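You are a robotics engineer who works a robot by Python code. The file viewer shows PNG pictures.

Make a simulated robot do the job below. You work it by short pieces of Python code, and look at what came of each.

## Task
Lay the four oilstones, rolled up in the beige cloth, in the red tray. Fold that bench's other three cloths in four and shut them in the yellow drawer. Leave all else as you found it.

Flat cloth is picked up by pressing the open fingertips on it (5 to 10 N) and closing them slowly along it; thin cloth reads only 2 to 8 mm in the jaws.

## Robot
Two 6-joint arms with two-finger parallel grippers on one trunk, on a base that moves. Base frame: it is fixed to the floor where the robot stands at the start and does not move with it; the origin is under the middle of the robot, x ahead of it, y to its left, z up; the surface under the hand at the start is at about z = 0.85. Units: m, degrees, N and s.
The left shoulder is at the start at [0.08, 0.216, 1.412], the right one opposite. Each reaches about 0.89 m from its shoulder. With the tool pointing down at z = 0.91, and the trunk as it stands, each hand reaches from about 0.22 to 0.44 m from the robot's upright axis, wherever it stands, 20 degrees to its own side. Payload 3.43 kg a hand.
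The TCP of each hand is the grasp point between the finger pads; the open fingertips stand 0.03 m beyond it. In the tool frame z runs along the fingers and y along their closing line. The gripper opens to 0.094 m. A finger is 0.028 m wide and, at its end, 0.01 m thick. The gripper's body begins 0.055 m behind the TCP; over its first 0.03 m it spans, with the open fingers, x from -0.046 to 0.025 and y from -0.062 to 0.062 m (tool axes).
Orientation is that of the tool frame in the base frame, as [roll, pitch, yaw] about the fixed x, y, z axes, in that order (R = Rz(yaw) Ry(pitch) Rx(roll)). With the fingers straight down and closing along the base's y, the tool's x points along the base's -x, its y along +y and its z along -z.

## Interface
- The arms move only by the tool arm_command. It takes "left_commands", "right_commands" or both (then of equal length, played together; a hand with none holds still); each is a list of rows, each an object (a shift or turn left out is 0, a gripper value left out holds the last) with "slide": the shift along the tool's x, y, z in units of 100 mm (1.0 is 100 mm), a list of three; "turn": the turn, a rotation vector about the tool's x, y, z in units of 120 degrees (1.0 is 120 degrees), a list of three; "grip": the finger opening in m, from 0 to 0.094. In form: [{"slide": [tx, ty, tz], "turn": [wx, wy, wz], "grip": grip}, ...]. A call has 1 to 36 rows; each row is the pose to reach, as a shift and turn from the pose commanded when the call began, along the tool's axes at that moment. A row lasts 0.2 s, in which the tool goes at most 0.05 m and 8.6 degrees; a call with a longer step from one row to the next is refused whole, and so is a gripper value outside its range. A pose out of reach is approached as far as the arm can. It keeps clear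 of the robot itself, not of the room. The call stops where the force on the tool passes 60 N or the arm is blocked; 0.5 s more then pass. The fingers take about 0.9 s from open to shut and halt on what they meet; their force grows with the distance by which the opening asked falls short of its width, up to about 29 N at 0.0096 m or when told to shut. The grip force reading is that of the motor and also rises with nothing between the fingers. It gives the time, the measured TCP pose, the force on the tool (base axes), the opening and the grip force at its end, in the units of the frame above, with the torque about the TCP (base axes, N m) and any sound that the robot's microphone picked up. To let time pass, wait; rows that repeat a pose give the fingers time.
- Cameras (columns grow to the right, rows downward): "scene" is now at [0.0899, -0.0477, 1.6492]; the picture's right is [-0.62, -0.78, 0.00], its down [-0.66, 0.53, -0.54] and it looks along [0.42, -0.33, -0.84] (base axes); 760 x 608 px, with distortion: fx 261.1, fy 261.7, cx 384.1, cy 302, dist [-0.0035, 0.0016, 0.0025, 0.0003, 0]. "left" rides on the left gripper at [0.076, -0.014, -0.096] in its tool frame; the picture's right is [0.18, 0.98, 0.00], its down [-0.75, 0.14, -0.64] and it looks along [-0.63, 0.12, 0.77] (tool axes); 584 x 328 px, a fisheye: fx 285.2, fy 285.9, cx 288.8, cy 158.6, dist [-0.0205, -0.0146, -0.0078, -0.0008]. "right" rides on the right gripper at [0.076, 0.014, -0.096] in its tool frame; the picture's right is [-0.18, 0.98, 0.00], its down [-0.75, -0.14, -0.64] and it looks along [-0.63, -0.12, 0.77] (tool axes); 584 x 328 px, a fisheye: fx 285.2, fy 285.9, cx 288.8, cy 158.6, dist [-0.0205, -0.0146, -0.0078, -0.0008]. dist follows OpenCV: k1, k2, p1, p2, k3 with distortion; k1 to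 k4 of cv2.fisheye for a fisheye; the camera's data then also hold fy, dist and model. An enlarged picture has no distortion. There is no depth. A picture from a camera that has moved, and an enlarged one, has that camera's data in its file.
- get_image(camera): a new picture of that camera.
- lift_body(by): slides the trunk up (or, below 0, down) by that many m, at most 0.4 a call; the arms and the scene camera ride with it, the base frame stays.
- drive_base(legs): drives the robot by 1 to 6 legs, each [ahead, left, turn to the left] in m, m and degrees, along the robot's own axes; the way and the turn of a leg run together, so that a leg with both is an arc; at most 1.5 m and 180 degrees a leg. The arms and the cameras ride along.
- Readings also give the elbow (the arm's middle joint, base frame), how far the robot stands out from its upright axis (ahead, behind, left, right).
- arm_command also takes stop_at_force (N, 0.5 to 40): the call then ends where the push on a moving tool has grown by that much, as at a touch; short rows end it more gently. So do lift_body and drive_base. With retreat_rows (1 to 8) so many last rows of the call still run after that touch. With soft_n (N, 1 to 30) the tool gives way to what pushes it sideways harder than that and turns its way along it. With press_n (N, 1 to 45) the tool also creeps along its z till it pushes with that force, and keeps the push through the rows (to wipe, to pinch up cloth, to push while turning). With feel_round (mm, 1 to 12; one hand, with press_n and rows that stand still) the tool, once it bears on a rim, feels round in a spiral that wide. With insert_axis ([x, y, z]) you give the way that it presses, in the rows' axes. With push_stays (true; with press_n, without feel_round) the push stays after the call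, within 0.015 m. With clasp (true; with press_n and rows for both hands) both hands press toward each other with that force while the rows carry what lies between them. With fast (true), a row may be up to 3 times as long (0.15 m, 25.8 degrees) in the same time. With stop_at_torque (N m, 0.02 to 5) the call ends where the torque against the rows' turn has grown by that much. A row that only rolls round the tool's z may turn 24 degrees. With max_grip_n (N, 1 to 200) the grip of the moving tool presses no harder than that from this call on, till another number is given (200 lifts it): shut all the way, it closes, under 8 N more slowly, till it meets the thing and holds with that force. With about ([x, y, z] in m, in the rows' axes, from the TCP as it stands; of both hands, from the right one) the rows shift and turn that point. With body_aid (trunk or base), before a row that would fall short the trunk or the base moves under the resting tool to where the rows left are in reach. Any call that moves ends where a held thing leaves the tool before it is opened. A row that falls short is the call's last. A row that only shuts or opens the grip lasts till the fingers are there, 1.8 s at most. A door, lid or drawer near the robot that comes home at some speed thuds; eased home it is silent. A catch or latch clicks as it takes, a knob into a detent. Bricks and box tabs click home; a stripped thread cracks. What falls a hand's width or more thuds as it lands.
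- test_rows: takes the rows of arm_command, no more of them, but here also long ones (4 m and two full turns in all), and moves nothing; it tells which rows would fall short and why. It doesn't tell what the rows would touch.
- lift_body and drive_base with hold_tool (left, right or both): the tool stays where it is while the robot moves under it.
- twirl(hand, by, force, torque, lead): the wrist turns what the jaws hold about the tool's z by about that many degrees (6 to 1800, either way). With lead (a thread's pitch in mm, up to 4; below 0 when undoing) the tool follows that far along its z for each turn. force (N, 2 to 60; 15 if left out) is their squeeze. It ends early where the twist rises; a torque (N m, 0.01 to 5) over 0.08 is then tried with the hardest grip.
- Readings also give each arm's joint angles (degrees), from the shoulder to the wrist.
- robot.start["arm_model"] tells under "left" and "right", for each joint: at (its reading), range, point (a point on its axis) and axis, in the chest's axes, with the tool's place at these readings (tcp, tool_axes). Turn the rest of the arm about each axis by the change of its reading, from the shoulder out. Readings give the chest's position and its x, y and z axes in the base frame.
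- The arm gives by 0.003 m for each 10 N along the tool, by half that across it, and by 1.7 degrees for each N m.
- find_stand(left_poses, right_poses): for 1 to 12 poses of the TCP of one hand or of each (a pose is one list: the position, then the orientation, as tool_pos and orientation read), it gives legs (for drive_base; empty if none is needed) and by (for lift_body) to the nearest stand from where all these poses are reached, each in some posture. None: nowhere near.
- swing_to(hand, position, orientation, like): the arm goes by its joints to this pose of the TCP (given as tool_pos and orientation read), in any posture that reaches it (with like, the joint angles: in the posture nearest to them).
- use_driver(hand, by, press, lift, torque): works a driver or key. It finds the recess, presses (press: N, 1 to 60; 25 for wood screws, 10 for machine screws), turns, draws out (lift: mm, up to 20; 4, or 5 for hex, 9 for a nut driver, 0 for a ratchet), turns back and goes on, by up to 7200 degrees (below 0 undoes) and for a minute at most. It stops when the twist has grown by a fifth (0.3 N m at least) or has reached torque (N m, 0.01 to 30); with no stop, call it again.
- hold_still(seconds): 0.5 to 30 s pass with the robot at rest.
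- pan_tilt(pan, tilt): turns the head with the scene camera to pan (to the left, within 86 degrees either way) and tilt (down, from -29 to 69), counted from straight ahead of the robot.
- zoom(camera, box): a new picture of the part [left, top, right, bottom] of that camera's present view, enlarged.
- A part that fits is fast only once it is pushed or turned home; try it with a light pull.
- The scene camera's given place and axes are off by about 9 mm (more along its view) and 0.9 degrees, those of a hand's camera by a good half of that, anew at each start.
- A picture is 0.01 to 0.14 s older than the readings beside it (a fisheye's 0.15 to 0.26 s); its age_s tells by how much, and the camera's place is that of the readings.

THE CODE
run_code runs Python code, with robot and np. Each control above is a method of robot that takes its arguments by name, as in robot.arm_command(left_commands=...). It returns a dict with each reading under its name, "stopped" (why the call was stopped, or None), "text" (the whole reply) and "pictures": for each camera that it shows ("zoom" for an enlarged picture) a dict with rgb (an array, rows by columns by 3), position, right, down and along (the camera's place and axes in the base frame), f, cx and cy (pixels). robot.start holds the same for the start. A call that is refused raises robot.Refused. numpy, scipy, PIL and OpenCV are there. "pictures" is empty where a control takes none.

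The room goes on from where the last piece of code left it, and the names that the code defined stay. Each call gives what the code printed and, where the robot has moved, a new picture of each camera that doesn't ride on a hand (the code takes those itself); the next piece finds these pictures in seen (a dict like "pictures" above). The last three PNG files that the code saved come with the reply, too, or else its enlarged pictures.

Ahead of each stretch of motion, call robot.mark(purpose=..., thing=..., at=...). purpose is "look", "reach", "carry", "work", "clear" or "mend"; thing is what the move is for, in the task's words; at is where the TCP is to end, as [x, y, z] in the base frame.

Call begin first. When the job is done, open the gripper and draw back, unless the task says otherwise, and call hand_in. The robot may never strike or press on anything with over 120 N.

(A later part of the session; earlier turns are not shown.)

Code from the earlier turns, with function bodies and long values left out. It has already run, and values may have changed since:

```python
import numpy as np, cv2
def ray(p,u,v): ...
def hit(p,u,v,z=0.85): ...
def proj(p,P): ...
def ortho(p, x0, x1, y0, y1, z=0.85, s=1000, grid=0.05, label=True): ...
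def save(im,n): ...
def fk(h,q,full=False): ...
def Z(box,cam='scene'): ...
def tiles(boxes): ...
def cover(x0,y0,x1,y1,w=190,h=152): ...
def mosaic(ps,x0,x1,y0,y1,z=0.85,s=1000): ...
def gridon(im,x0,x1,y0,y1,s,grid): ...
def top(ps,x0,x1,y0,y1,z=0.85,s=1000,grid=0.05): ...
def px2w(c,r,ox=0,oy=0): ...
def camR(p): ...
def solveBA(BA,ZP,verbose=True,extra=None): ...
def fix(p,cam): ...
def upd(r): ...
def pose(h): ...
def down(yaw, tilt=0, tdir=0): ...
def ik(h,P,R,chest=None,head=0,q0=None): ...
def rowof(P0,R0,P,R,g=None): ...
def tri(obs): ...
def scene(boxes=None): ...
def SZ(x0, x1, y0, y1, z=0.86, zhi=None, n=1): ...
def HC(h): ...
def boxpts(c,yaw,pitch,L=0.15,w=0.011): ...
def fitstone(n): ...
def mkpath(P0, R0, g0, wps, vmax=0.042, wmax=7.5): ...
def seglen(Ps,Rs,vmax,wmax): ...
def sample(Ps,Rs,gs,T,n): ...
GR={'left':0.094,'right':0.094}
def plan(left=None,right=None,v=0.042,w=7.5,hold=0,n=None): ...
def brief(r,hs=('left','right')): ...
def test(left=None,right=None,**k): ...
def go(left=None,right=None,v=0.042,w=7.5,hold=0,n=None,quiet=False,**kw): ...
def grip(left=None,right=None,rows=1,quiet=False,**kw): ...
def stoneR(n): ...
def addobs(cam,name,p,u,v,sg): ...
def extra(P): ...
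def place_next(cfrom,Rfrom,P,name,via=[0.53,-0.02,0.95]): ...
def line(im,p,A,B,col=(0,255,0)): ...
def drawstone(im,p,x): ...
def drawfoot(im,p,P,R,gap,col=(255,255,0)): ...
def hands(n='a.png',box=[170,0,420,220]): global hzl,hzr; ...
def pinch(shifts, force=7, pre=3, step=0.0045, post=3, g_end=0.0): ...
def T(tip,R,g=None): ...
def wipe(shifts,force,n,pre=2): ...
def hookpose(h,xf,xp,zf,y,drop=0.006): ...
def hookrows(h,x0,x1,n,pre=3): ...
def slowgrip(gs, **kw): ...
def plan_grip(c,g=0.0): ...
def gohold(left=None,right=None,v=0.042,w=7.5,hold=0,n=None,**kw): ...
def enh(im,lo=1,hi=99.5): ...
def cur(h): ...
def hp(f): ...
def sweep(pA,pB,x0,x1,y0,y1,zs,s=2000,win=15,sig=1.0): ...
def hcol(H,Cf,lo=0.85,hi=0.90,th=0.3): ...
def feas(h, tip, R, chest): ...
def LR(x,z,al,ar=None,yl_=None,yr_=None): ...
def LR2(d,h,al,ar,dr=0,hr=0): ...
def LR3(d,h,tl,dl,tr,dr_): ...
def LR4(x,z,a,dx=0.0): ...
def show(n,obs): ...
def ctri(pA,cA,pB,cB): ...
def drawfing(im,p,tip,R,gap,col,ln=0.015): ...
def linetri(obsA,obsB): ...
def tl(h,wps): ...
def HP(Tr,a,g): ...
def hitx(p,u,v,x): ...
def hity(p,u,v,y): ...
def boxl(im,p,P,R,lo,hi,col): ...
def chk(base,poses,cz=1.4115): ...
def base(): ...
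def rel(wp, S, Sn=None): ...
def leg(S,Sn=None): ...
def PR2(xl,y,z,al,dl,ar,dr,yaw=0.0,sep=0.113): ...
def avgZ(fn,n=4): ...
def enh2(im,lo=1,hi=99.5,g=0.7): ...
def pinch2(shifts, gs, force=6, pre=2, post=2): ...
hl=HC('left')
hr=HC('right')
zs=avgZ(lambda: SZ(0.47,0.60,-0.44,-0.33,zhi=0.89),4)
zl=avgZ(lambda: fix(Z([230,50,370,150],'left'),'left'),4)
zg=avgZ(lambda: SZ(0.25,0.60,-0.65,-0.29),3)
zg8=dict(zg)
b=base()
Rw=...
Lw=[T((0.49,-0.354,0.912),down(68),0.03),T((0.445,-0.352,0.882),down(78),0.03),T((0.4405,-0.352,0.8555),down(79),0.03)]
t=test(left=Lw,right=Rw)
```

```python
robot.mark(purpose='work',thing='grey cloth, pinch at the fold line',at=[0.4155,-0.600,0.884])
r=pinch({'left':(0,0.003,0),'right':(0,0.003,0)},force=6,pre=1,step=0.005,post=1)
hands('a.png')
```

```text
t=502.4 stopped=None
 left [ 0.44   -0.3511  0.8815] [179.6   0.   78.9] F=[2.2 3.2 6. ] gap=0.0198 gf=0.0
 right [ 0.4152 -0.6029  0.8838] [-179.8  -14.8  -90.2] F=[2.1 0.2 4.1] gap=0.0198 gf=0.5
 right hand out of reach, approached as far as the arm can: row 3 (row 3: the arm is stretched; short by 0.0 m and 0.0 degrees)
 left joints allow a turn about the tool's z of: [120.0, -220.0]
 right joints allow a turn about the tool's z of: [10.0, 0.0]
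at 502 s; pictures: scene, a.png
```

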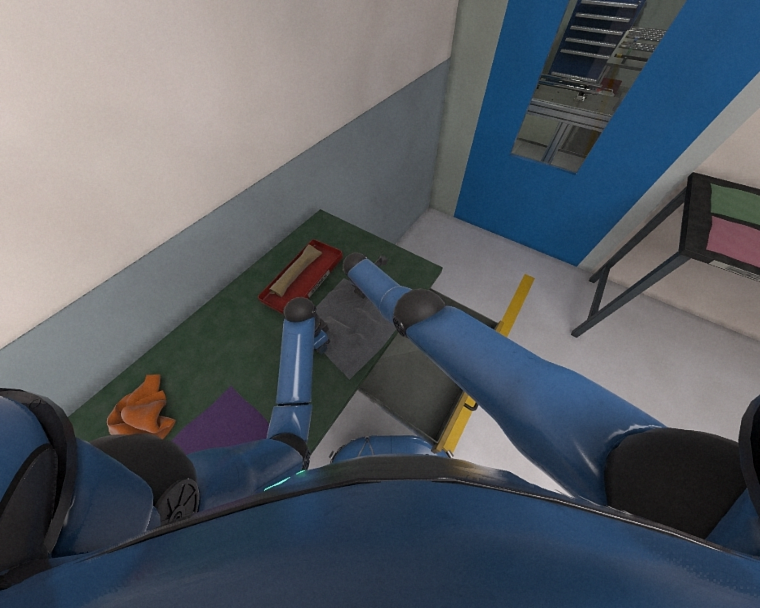

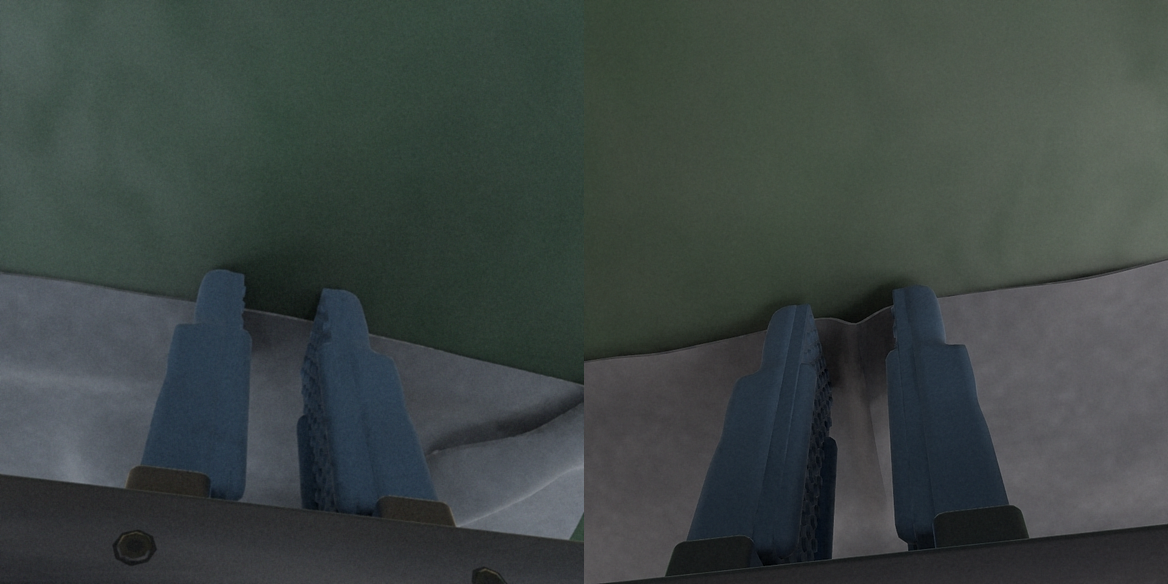

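```python
GR['left']=0.0198; GR['right']=0.0198
P,R=cur('right'); e=P+R.apply([-0.011,0,0.03]); R2=down(270,19,-90); P2=e-R2.apply([-0.011,0,0.03]); print(P,P2)
PLc,RLc=pose('left')
r=go(left=[(PLc+[0,0,0.002],down(79),0.03)],right=[(P2,R2,0.0198)],n=2)
r=pinch({'left':(0,0.002,0),'right':(0,0.002,0)},force=6,pre=2,step=0.005,post=1)
hands('a.png')
```

```text
[ 0.4152 -0.6029  0.8824] [ 0.4153 -0.6006  0.8825]
t=503.2 stopped=None
 left [ 0.44   -0.3507  0.8837] [-179.8    0.1   78.9] F=[0.7 1.6 0.1] gap=0.0296 gf=0.0
 right [ 0.4159 -0.6011  0.8841] [-180.   -19.   -90.2] F=[ 2.1 -0.3  5.3] gap=0.0198 gf=0.1
 left joints allow a turn about the tool's z of: [120.0, -220.0]
 right joints allow a turn about the tool's z of: [270.0, -70.0]
t=513.4 stopped=None
 left [ 0.4397 -0.3492  0.8815] [-179.6    0.3   79.2] F=[3.3 1.8 5.3] gap=0.0023 gf=29.1
 right [ 0.4155 -0.6002  0.8841] [-179.8  -19.1  -90.2] F=[ 1.1 -0.8  6.9] gap=0.0023 gf=29.0
 left joints allow a turn about the tool's z of: [120.0, -220.0]
 right joints allow a turn about the tool's z of: [270.0, -70.0]
at 513 s; pictures: scene, a.png
```

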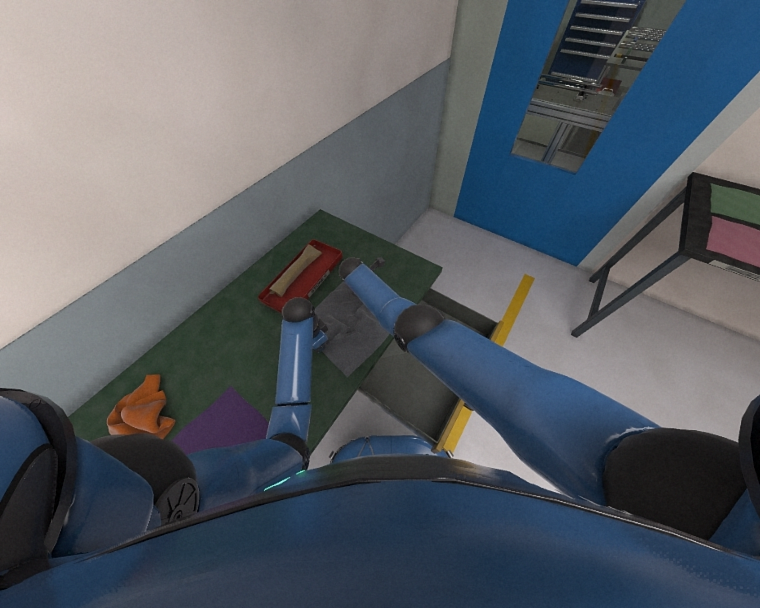

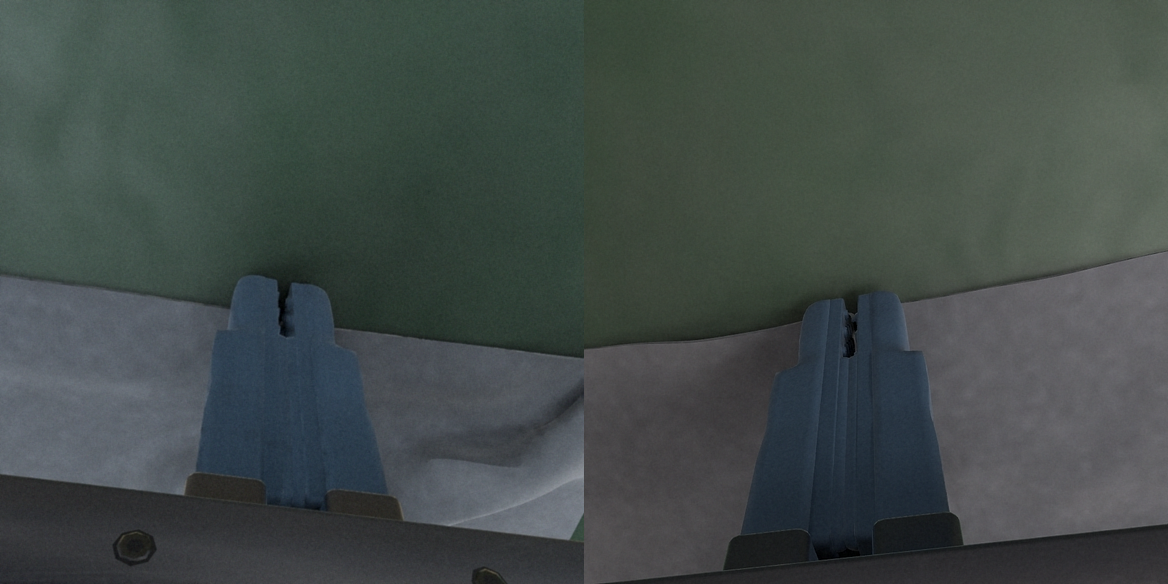

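```python
robot.mark(purpose='work',thing='grey cloth, draw taut and fold',at=[0.43,-0.325,0.905])
Lw=[T((0.439,-0.343,0.861),down(82),0),T((0.432,-0.325,0.872),down(90),0)]
Rw=[T((0.418,-0.609,0.864),down(270,18,-90),0),T((0.428,-0.606,0.874),down(270,17,-90),0)]
t=test(left=Lw,right=Rw,v=0.012,w=4)
r=gohold(left=Lw,right=Rw,v=0.012,w=4)
z=SZ(0.22,0.64,-0.68,-0.26,zhi=0.95); save(z['rgb'],'b.png')
hl=HC('left'); hr=HC('right')
save(np.vstack([cv2.resize(hl['rgb'],None,fx=2,fy=2,interpolation=cv2.INTER_CUBIC),cv2.resize(hr['rgb'],None,fx=2,fy=2,interpolation=cv2.INTER_CUBIC)]),'a.png')
```

```text
5 rows: every row is in reach
t=514.8 stopped=None
 left [ 0.4327 -0.3252  0.901 ] [179.7   0.   89.8] F=[0.6 2.  0.4] gap=0.0023 gf=29.5
 right [ 0.4282 -0.5961  0.9018] [179.3 -16.9 -89.8] F=[ 0.8 -0.8  0. ] gap=0.0023 gf=29.3
 left joints allow a turn about the tool's z of: [130.0, -210.0]
 right joints allow a turn about the tool's z of: [280.0, -60.0]
at 515 s; pictures: scene, b.png, a.png
```

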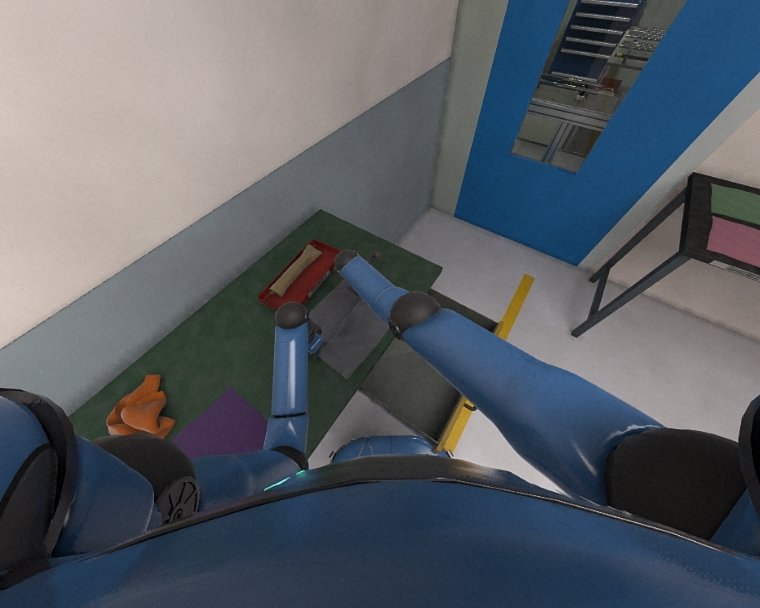

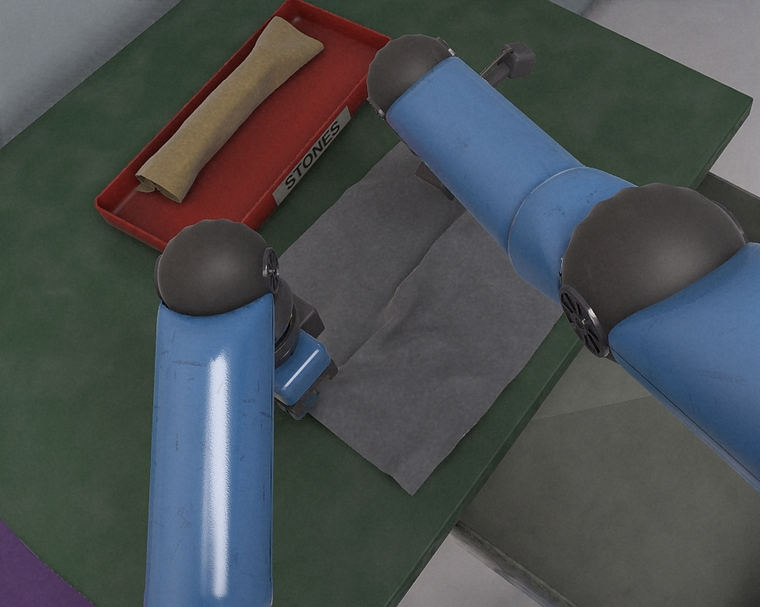

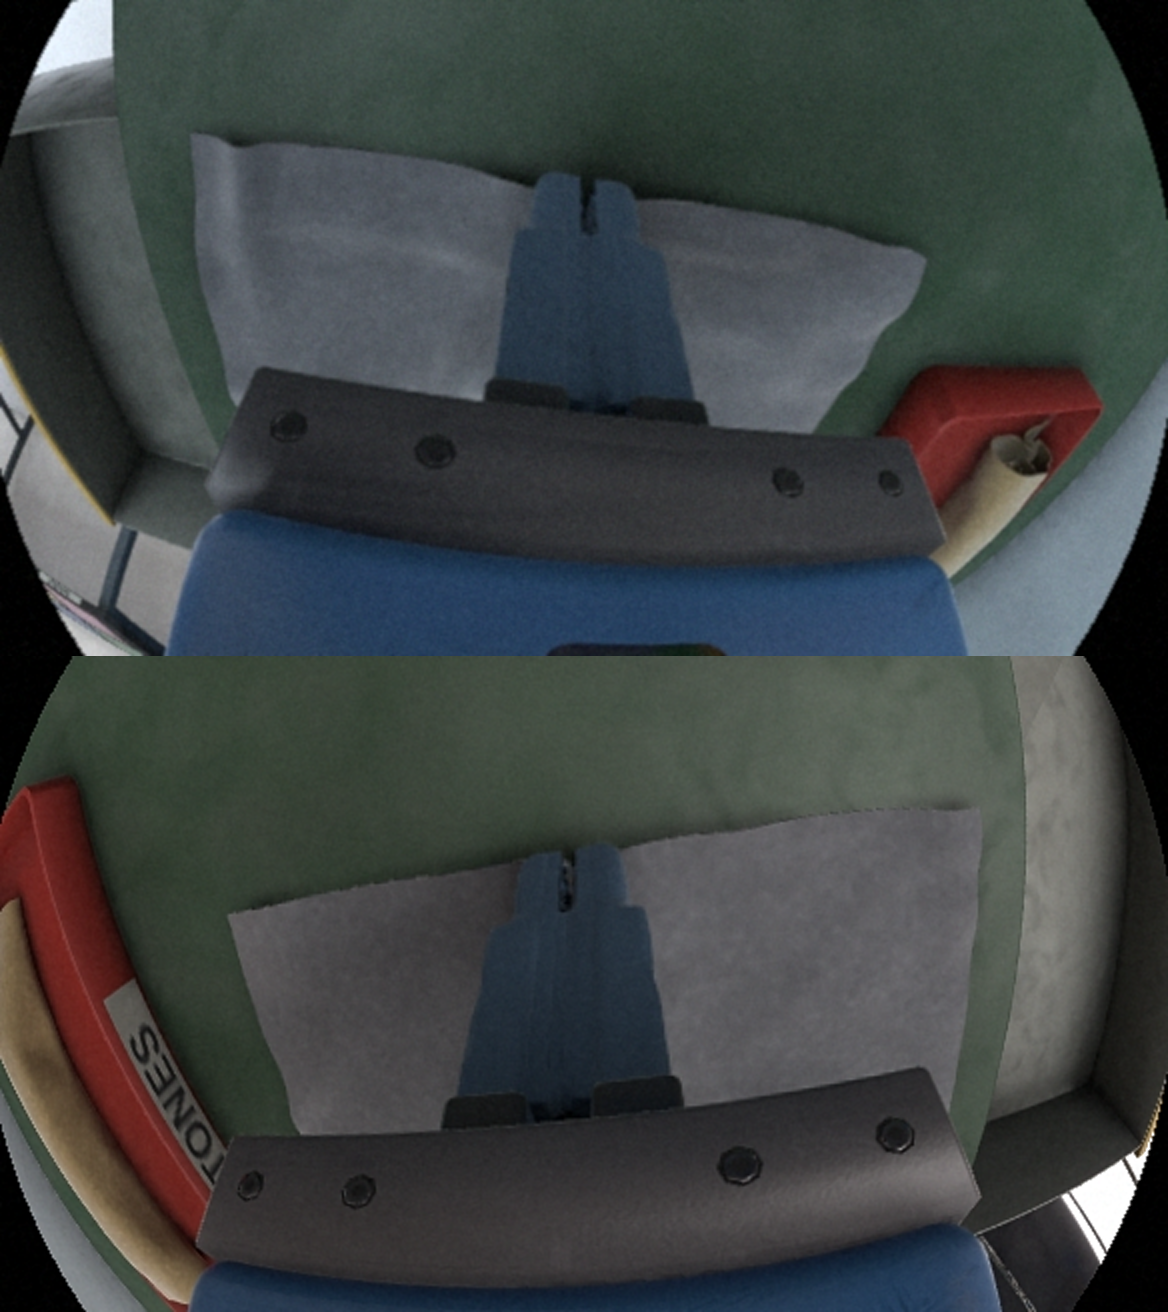

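```python
def lean2(yaw,a,b=0,da=0,db=-90):
    # lean b toward db first, then a toward da
    return down(0,a,da)*down(0).inv()*down(yaw,b,db)
def tposes(left=None,right=None,nn=1):
    c={}
    for h,w in (('left',left),('right',right)):
        if w is None: continue
        P0,R0=cur(h); c[h+'_commands']=[rowof(P0,R0,P,R,g) for P,R,g in w]
    t=robot.test_rows(**c); print(t['text'][:600]); return t
def layrows(ym,sep=0.281):
    pts=[(0.455,0.925,12),(0.49,0.985,26),(0.515,1.006,30),(0.47,0.978,28),(0.40,0.915,28),(0.347,0.868,32),(0.335,0.859,35)]
    L=[];Rr=[]
    for i,(x,z,a) in enumerate(pts):
        y=ym if i>=2 else (-0.4655+(ym+0.4655)*[0.3,0.8][i])
        L.append(T((x,y+sep/2,z),lean2(90,a),0)); Rr.append(T((x,y-sep/2,z+0.002),lean2(270,a,[15,13,12,12,12,10,8][i]),0))
    return L,Rr
for ym in (-0.40,-0.43,-0.465):
    L,Rr=layrows(ym); print(ym)
    tposes(L,Rr)
    up=[T((0.36,ym+0.14,0.91),down(70,15,0),0.05),T((0.45,ym+0.04,0.9),down(20),0.05),T((0.455,ym,0.853),down(0),0.05)]
    ur=[T((0.33,ym-0.14,0.91),down(250,15,0),0.05),T((0.335,ym-0.04,0.9),down(200),0.05),T((0.338,ym,0.853),down(180),0.05)]
    tposes(L[-1:]+up,Rr[-1:]+ur)
```

```text
-0.4
every row is in reach
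every row is in reach
-0.43
every row is in reach
every row is in reach
-0.465
every row is in reach
every row is in reach
at 515 s; pictures: scene
```

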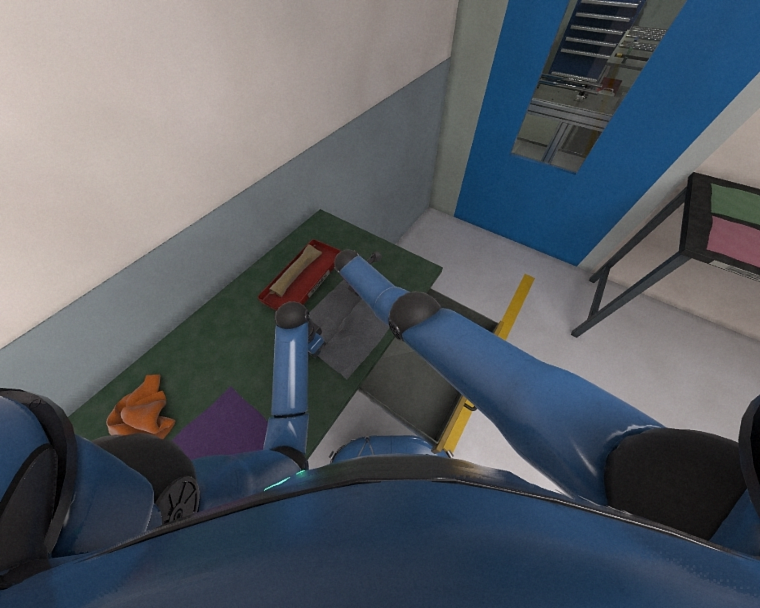

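```python
L,Rr=layrows(-0.41)
robot.mark(purpose='work',thing='grey cloth, first fold',at=[0.50,-0.27,1.032])
t=test(left=L[:3],right=Rr[:3],v=0.03)
r=gohold(left=L[:3],right=Rr[:3],v=0.03)
z=SZ(0.3,0.64,-0.62,-0.22,zhi=1.02); save(z['rgb'],'b.png')
hl=HC('left'); hr=HC('right')
save(np.vstack([cv2.resize(hl['rgb'],None,fx=2,fy=2,interpolation=cv2.INTER_CUBIC),cv2.resize(hr['rgb'],None,fx=2,fy=2,interpolation=cv2.INTER_CUBIC)]),'a.png')
```

```text
7 rows: every row is in reach
t=516.8 stopped=None
 left [ 0.499  -0.2696  1.0325] [150.   -0.2  90.5] F=[ 1.9  2.9 -0.1] gap=0.0023 gf=28.5
 right [ 0.4988 -0.5442  1.0332] [-149.2  -10.4  -96.2] F=[ 1.2 -0.3  0.8] gap=0.0023 gf=29.1
 left joints allow a turn about the tool's z of: [120.0, -220.0]
 right joints allow a turn about the tool's z of: [280.0, -60.0]
at 519 s; pictures: scene, b.png, a.png
```

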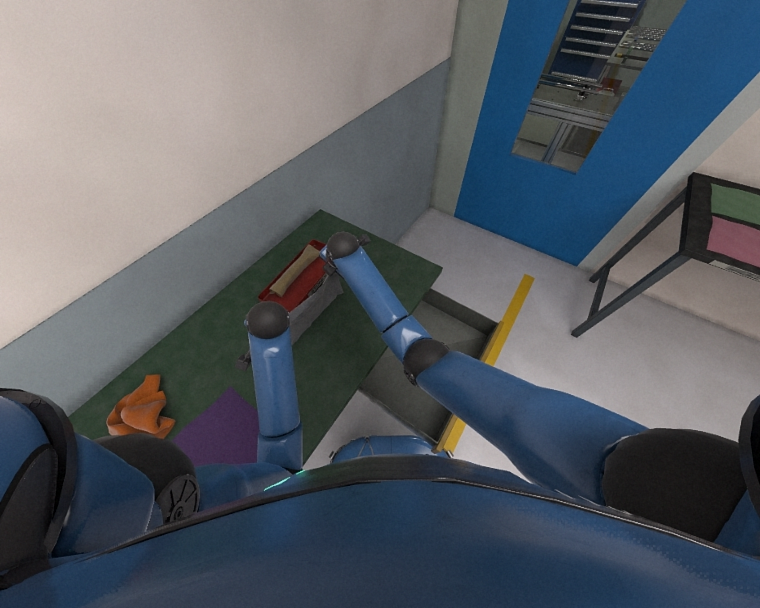

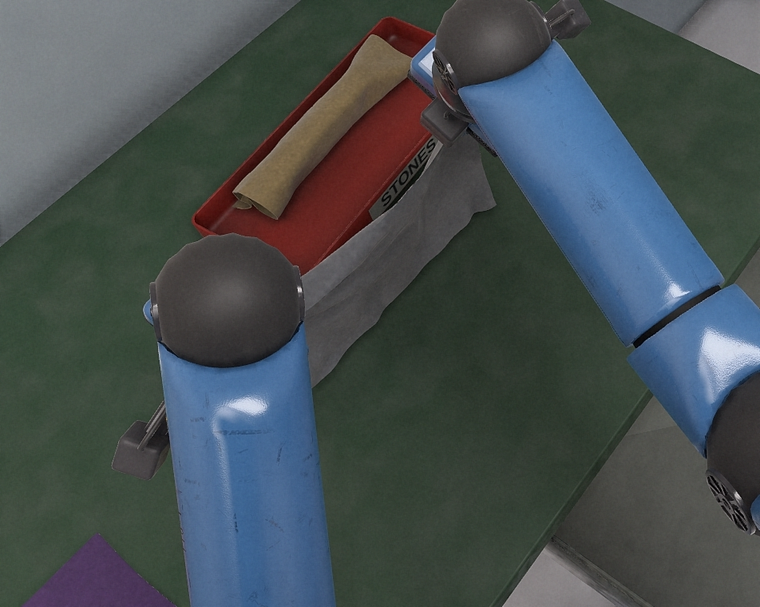

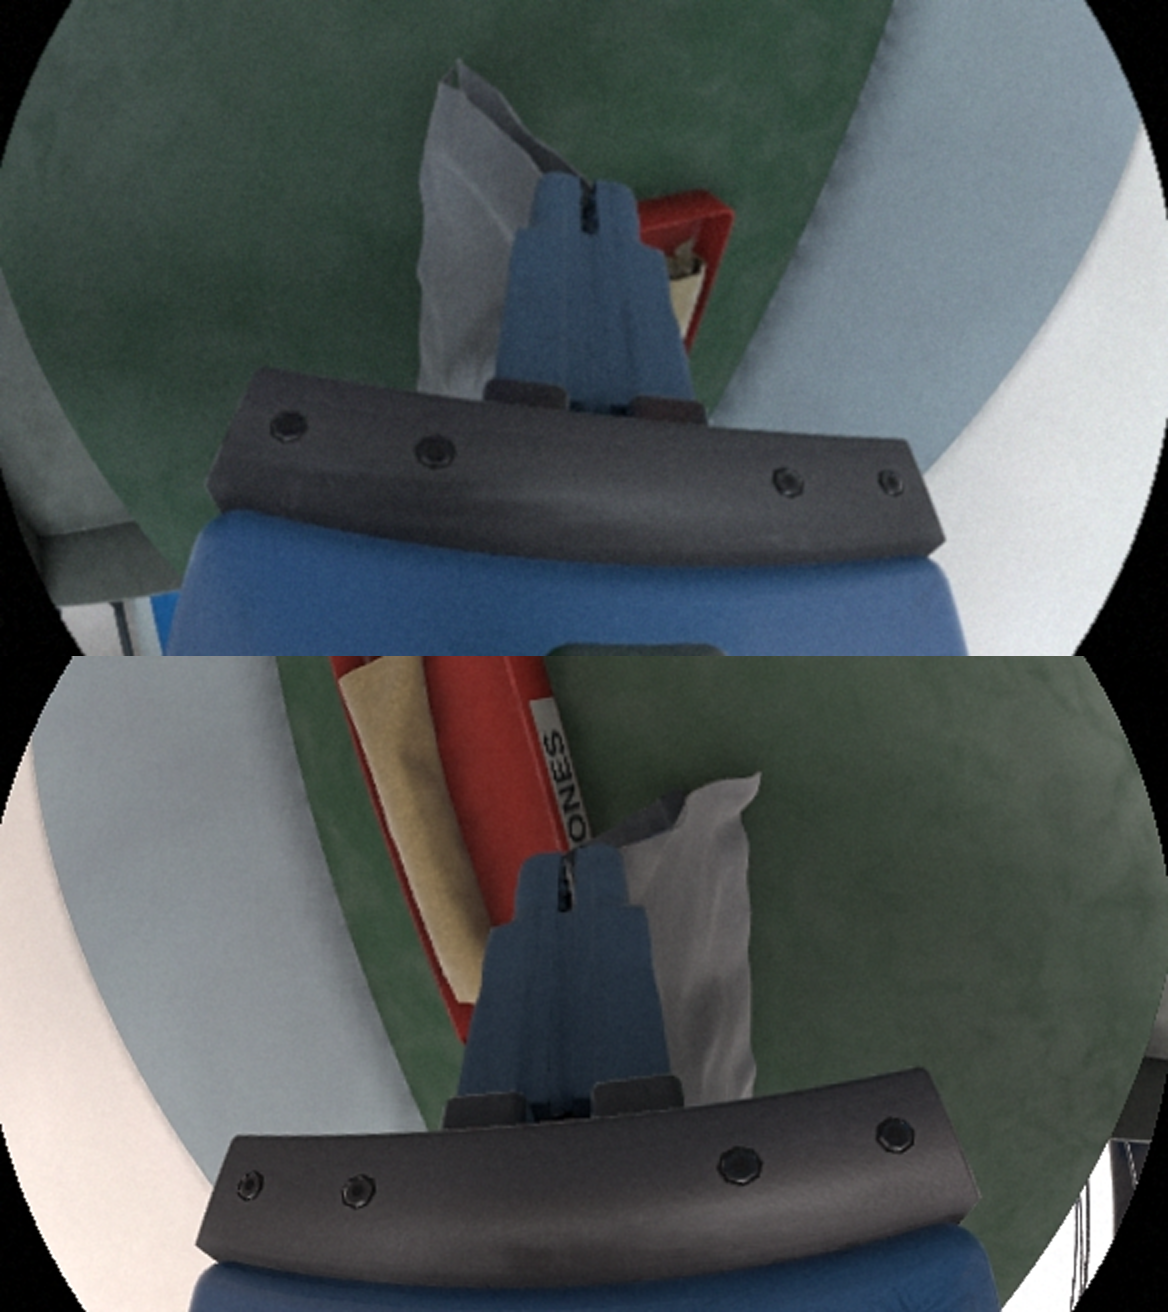

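```python
show('A',[(z,495,204),(hr,761/2,(772-656)/2)])
zr=fix(Z([290,20,420,120],'right'),'right'); zl=fix(Z([180,10,310,110],'left'),'left'); save(np.hstack([enh(zl['rgb']),enh(zr['rgb'])]),'a.png')
for u,v in ((440/2,82/2),(460/2,60/2)): print(hitx(hl,u,v,0.515))
```

```text
A [ 0.5054 -0.5558  0.8638] [2.4, 2.5]
[ 0.515  -0.2687  0.8864]
[ 0.515  -0.253   0.9068]
at 519 s; pictures: a.png
```

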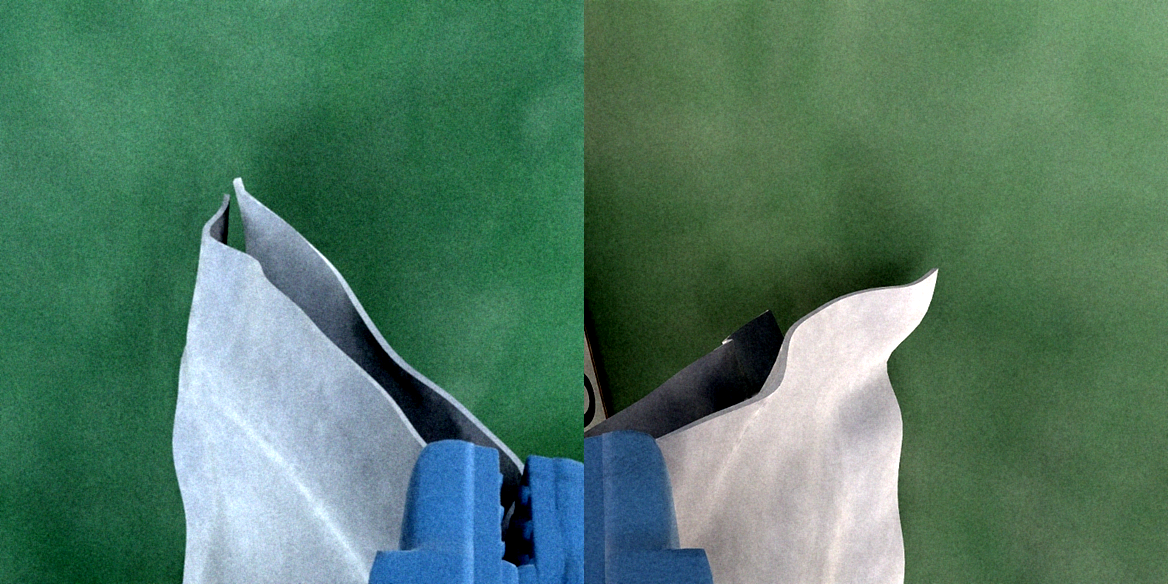

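```python
def strokeX(ym,pts,sep=0.281,b=None):
    L=[];Rr=[]
    for i,(x,z,a) in enumerate(pts):
        L.append(T((x,ym+sep/2,z),lean2(90,a),0)); Rr.append(T((x,ym-sep/2,z+0.001),lean2(270,a,b[i] if b else 0),0))
    return L,Rr
L,Rr=strokeX(-0.41,[(0.487,0.988,29),(0.452,0.968,29),(0.395,0.914,31),(0.352,0.870,36),(0.337,0.861,40)],b=[12,12,11,9,8])
t=test(left=L,right=Rr,v=0.024)
if 'short' not in t['text']:
    robot.mark(purpose='work',thing='grey cloth, first fold',at=[0.318,-0.27,0.884])
    r=gohold(left=L,right=Rr,v=0.024)
    z=SZ(0.26,0.56,-0.60,-0.22,zhi=0.9); save(z['rgb'],'b.png')
    hl=HC('left'); hr=HC('right')
    save(np.vstack([cv2.resize(hl['rgb'],None,fx=2,fy=2,interpolation=cv2.INTER_CUBIC),cv2.resize(hr['rgb'],None,fx=2,fy=2,interpolation=cv2.INTER_CUBIC)]),'a.png')
```

```text
12 rows: every row is in reach
t=521.7 stopped=None
 left [ 0.3169 -0.2692  0.8848] [139.9   0.   90.1] F=[2.  1.2 0.8] gap=0.0023 gf=29.1
 right [ 0.3178 -0.5475  0.8849] [-139.7   -6.2  -95.1] F=[-0.7  0.1  0.7] gap=0.0023 gf=29.1
 left joints allow a turn about the tool's z of: [170.0, -160.0]
 right joints allow a turn about the tool's z of: [290.0, -40.0]
at 522 s; pictures: scene, b.png, a.png
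```

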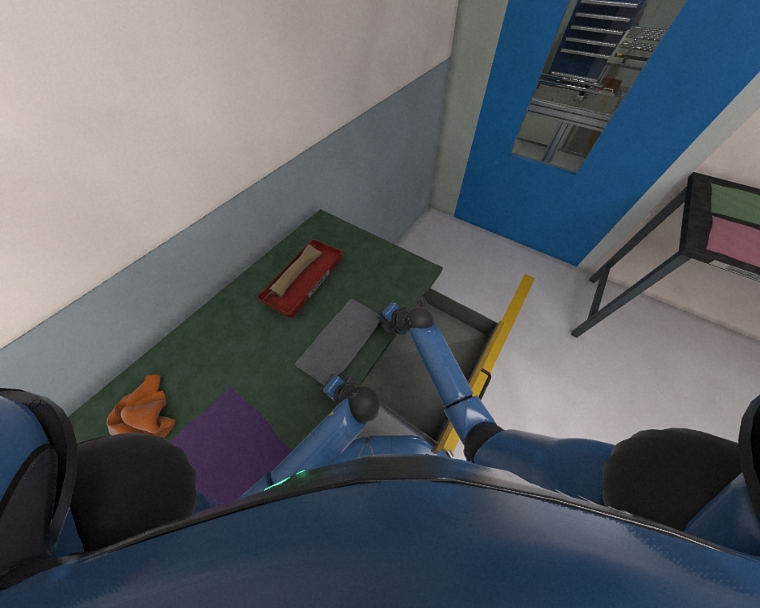

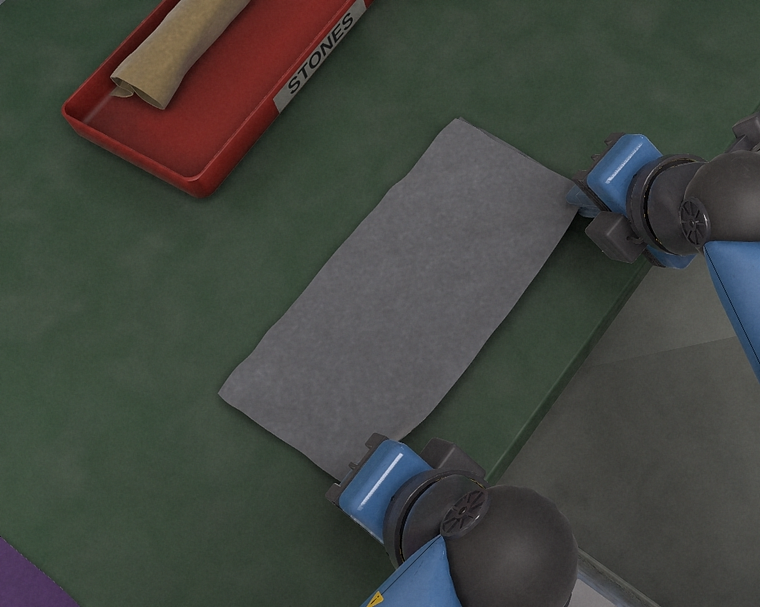

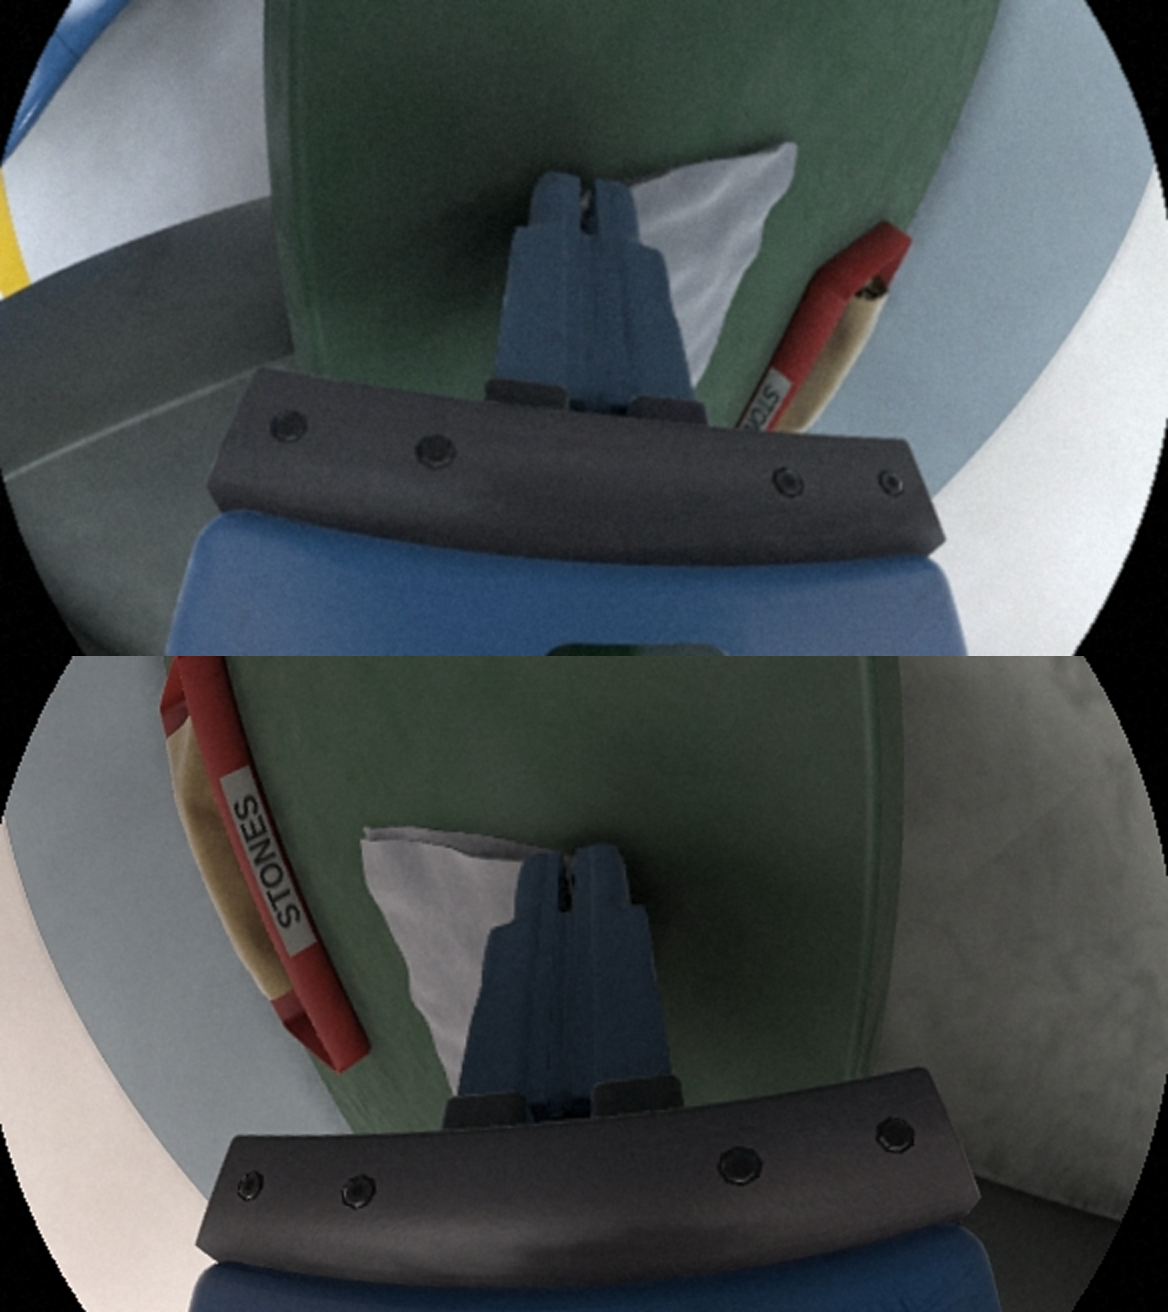

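```python
for uv in ((219,393),(456,120),(461,117)): print(hit(z,*uv,0.853))
robot.mark(purpose='clear',thing='grey cloth',at=[0.30,-0.27,0.90])
L,Rr=strokeX(-0.41,[(0.335,0.863,40)],b=[8])
r=go(left=[(L[0][0],L[0][1],0.014)],right=[(Rr[0][0],Rr[0][1],0.014)],n=2,hold=1)
ym=-0.41
Lw=[T((0.312,-0.268,0.872),lean2(90,38),0.016),T((0.315,-0.275,0.905),lean2(80,25),0.03),T((0.40,-0.35,0.915),lean2(35,8),0.05),T((0.455,ym,0.89),down(0),0.052)]
Rw=[T((0.312,-0.552,0.873),lean2(270,38,8),0.016),T((0.305,-0.54,0.905),lean2(260,25,5),0.03),T((0.32,-0.46,0.915),lean2(215,8),0.05),T((0.34,ym,0.89),down(180),0.052)]
t=test(left=Lw,right=Rw)
```

```text
[ 0.4688 -0.2619  0.853 ]
[ 0.4718 -0.5518  0.853 ]
[ 0.4701 -0.5567  0.853 ]
t=522.8 stopped=None
 left [ 0.315  -0.2694  0.8859] [140.    0.   90.1] F=[ 2.9  2.4 -0.2] gap=0.0144 gf=0.0
 right [ 0.3165 -0.5471  0.8875] [-139.8   -6.2  -95. ] F=[-0.8  1.4  0.3] gap=0.0141 gf=0.0
 left joints allow a turn about the tool's z of: [170.0, -160.0]
 right joints allow a turn about the tool's z of: [290.0, -40.0]
16 rows: every row is in reach
at 523 s; pictures: scene
```

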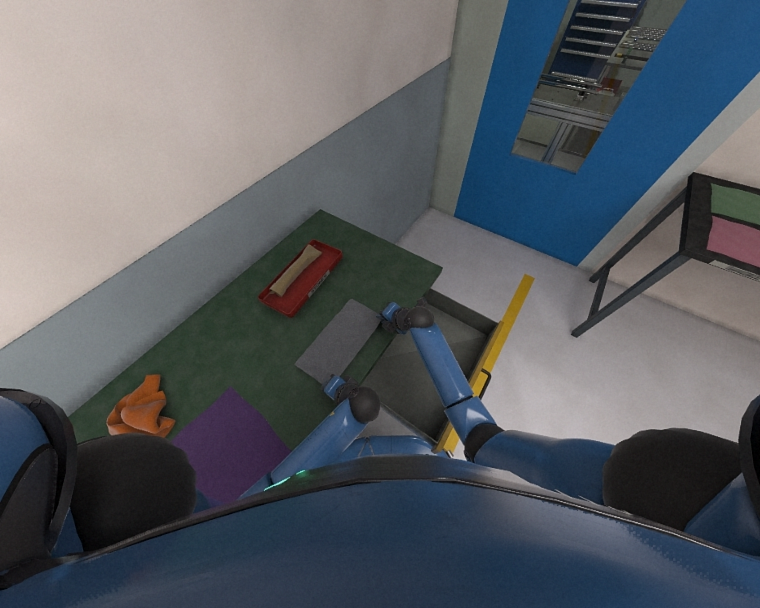

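```python
r=go(left=Lw[:2],right=Rw[:2],v=0.025)
z=SZ(0.28,0.52,-0.60,-0.22); save(z['rgb'],'b.png'); save(top(z,0.26,0.54,-0.60,-0.22,z=0.853,s=2500),'c.png')
hl=HC('left'); hr=HC('right')
save(np.vstack([cv2.resize(hl['rgb'],None,fx=2,fy=2,interpolation=cv2.INTER_CUBIC),cv2.resize(hr['rgb'],None,fx=2,fy=2,interpolation=cv2.INTER_CUBIC)]),'a.png')
```

```text
t=524.5 stopped=None
 left [ 0.3021 -0.2749  0.933 ] [155.2  -4.2  80.9] F=[-0.5  2.6  0.5] gap=0.0281 gf=0.0
 right [ 0.292  -0.5367  0.9316] [-154.5   -0.3 -101.4] F=[-0.2  2.  -0.8] gap=0.0308 gf=0.0
 left joints allow a turn about the tool's z of: [150.0, -180.0]
 right joints allow a turn about the tool's z of: [280.0, -60.0]
at 525 s; pictures: scene, b.png, c.png, a.png
```

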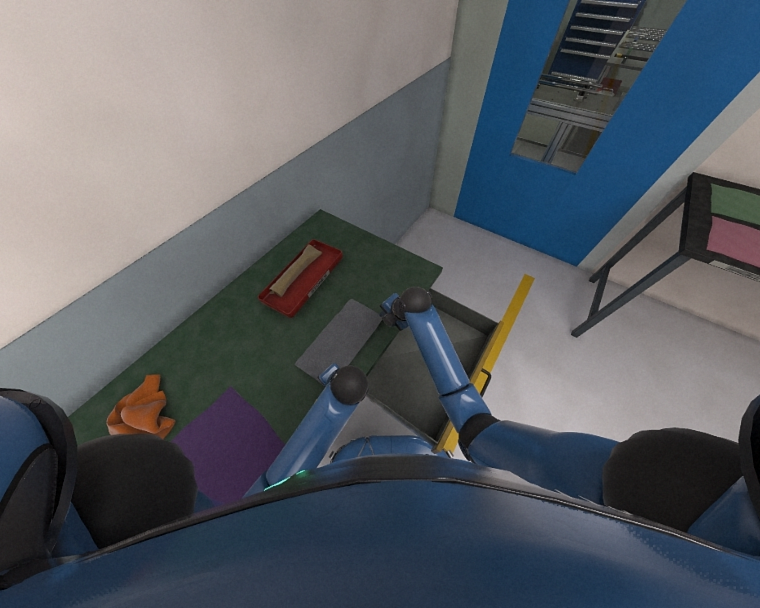

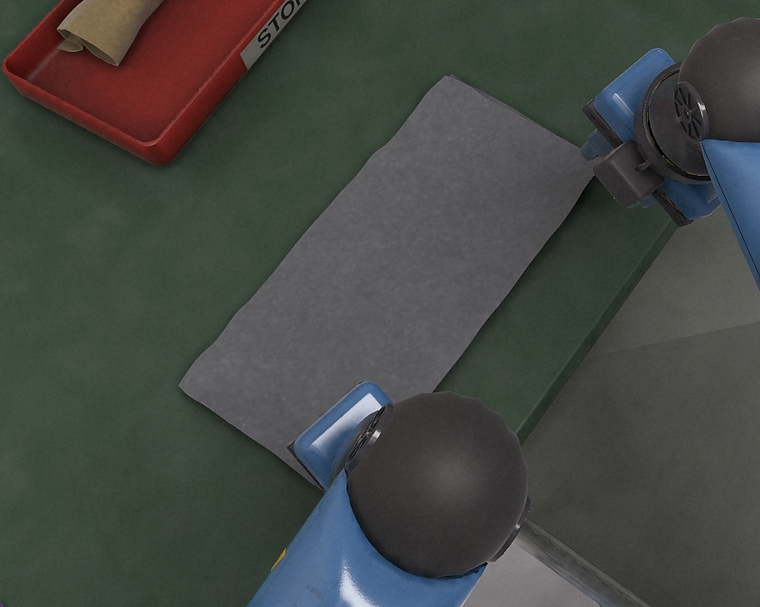

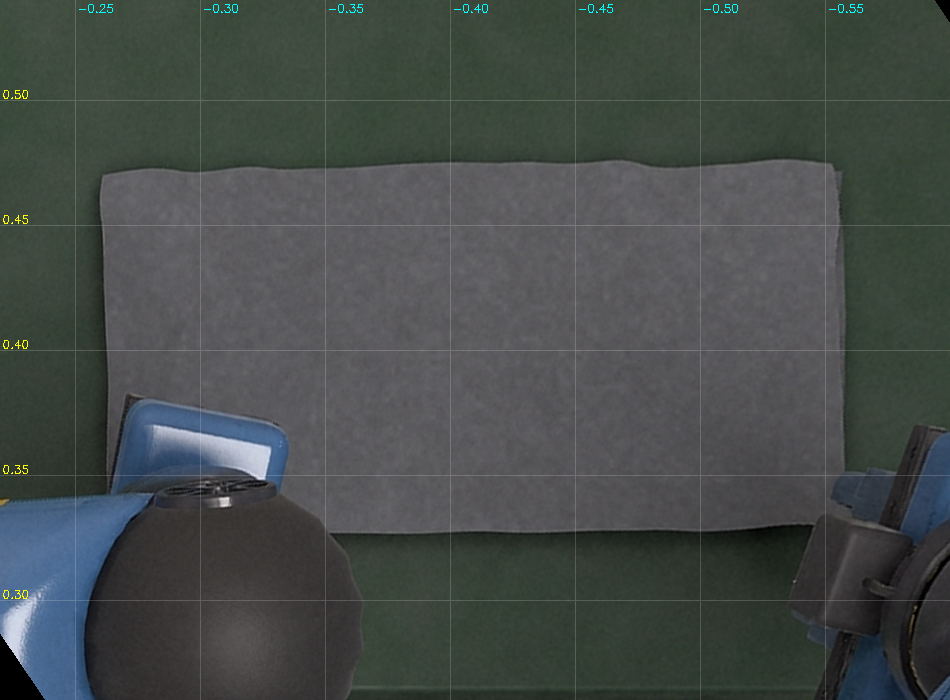

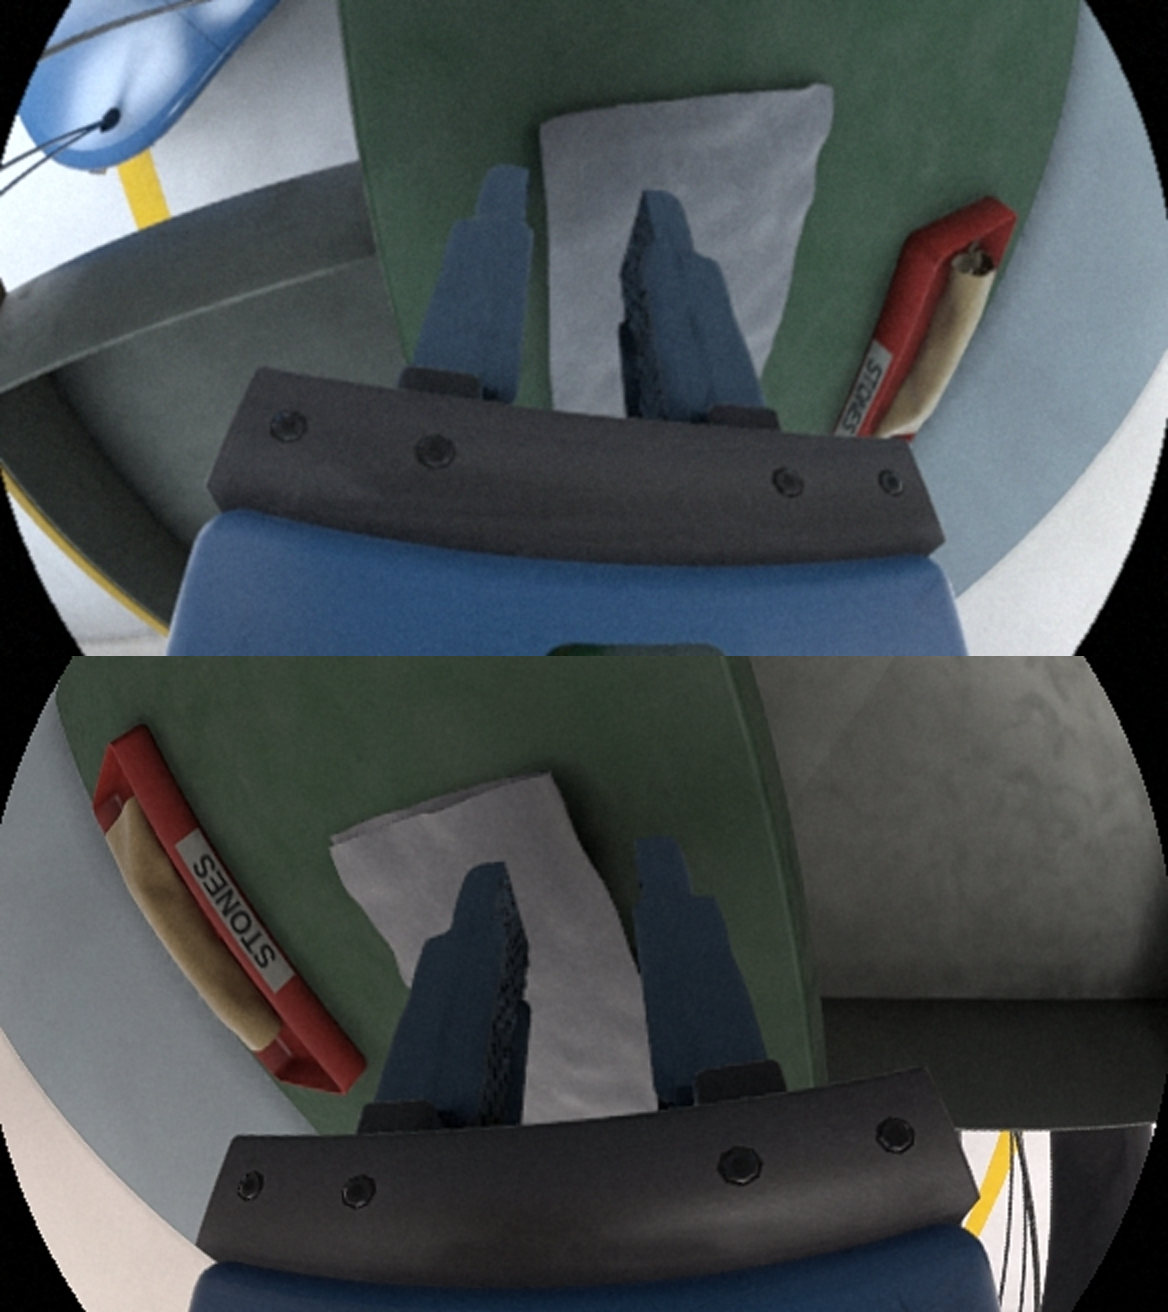

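```python
ym=-0.409
Lw=[T((0.39,-0.34,0.912),lean2(40,10),0.045),T((0.453,ym+0.005,0.885),down(3),0.054),T((0.459,ym,0.8565),down(0),0.054)]
Rw=[T((0.318,-0.47,0.912),lean2(220,10),0.045),T((0.338,ym-0.005,0.885),down(183),0.054),T((0.341,ym,0.8565),down(180),0.054)]
t=test(left=Lw,right=Rw)
if 'short' not in t['text']:
    robot.mark(purpose='reach',thing='grey cloth, middle of the folded strip',at=[0.459,ym,0.8865])
    r=go(left=Lw,right=Rw)
    hands('a.png',[130,0,460,220])
```

```text
13 rows: every row is in reach
t=527.7 stopped=None
 left [ 0.4588 -0.4081  0.8866] [179.9   0.    0.1] F=[ 1.7  2.6 -0.2] gap=0.0532 gf=0.1
 right [ 0.3406 -0.4089  0.8865] [ 179.9    0.  -180. ] F=[1.8 1.5 0.3] gap=0.0540 gf=0.0
 left joints allow a turn about the tool's z of: [40.0, -290.0]
 right joints allow a turn about the tool's z of: [180.0, -160.0]
at 528 s; pictures: scene, a.png
```

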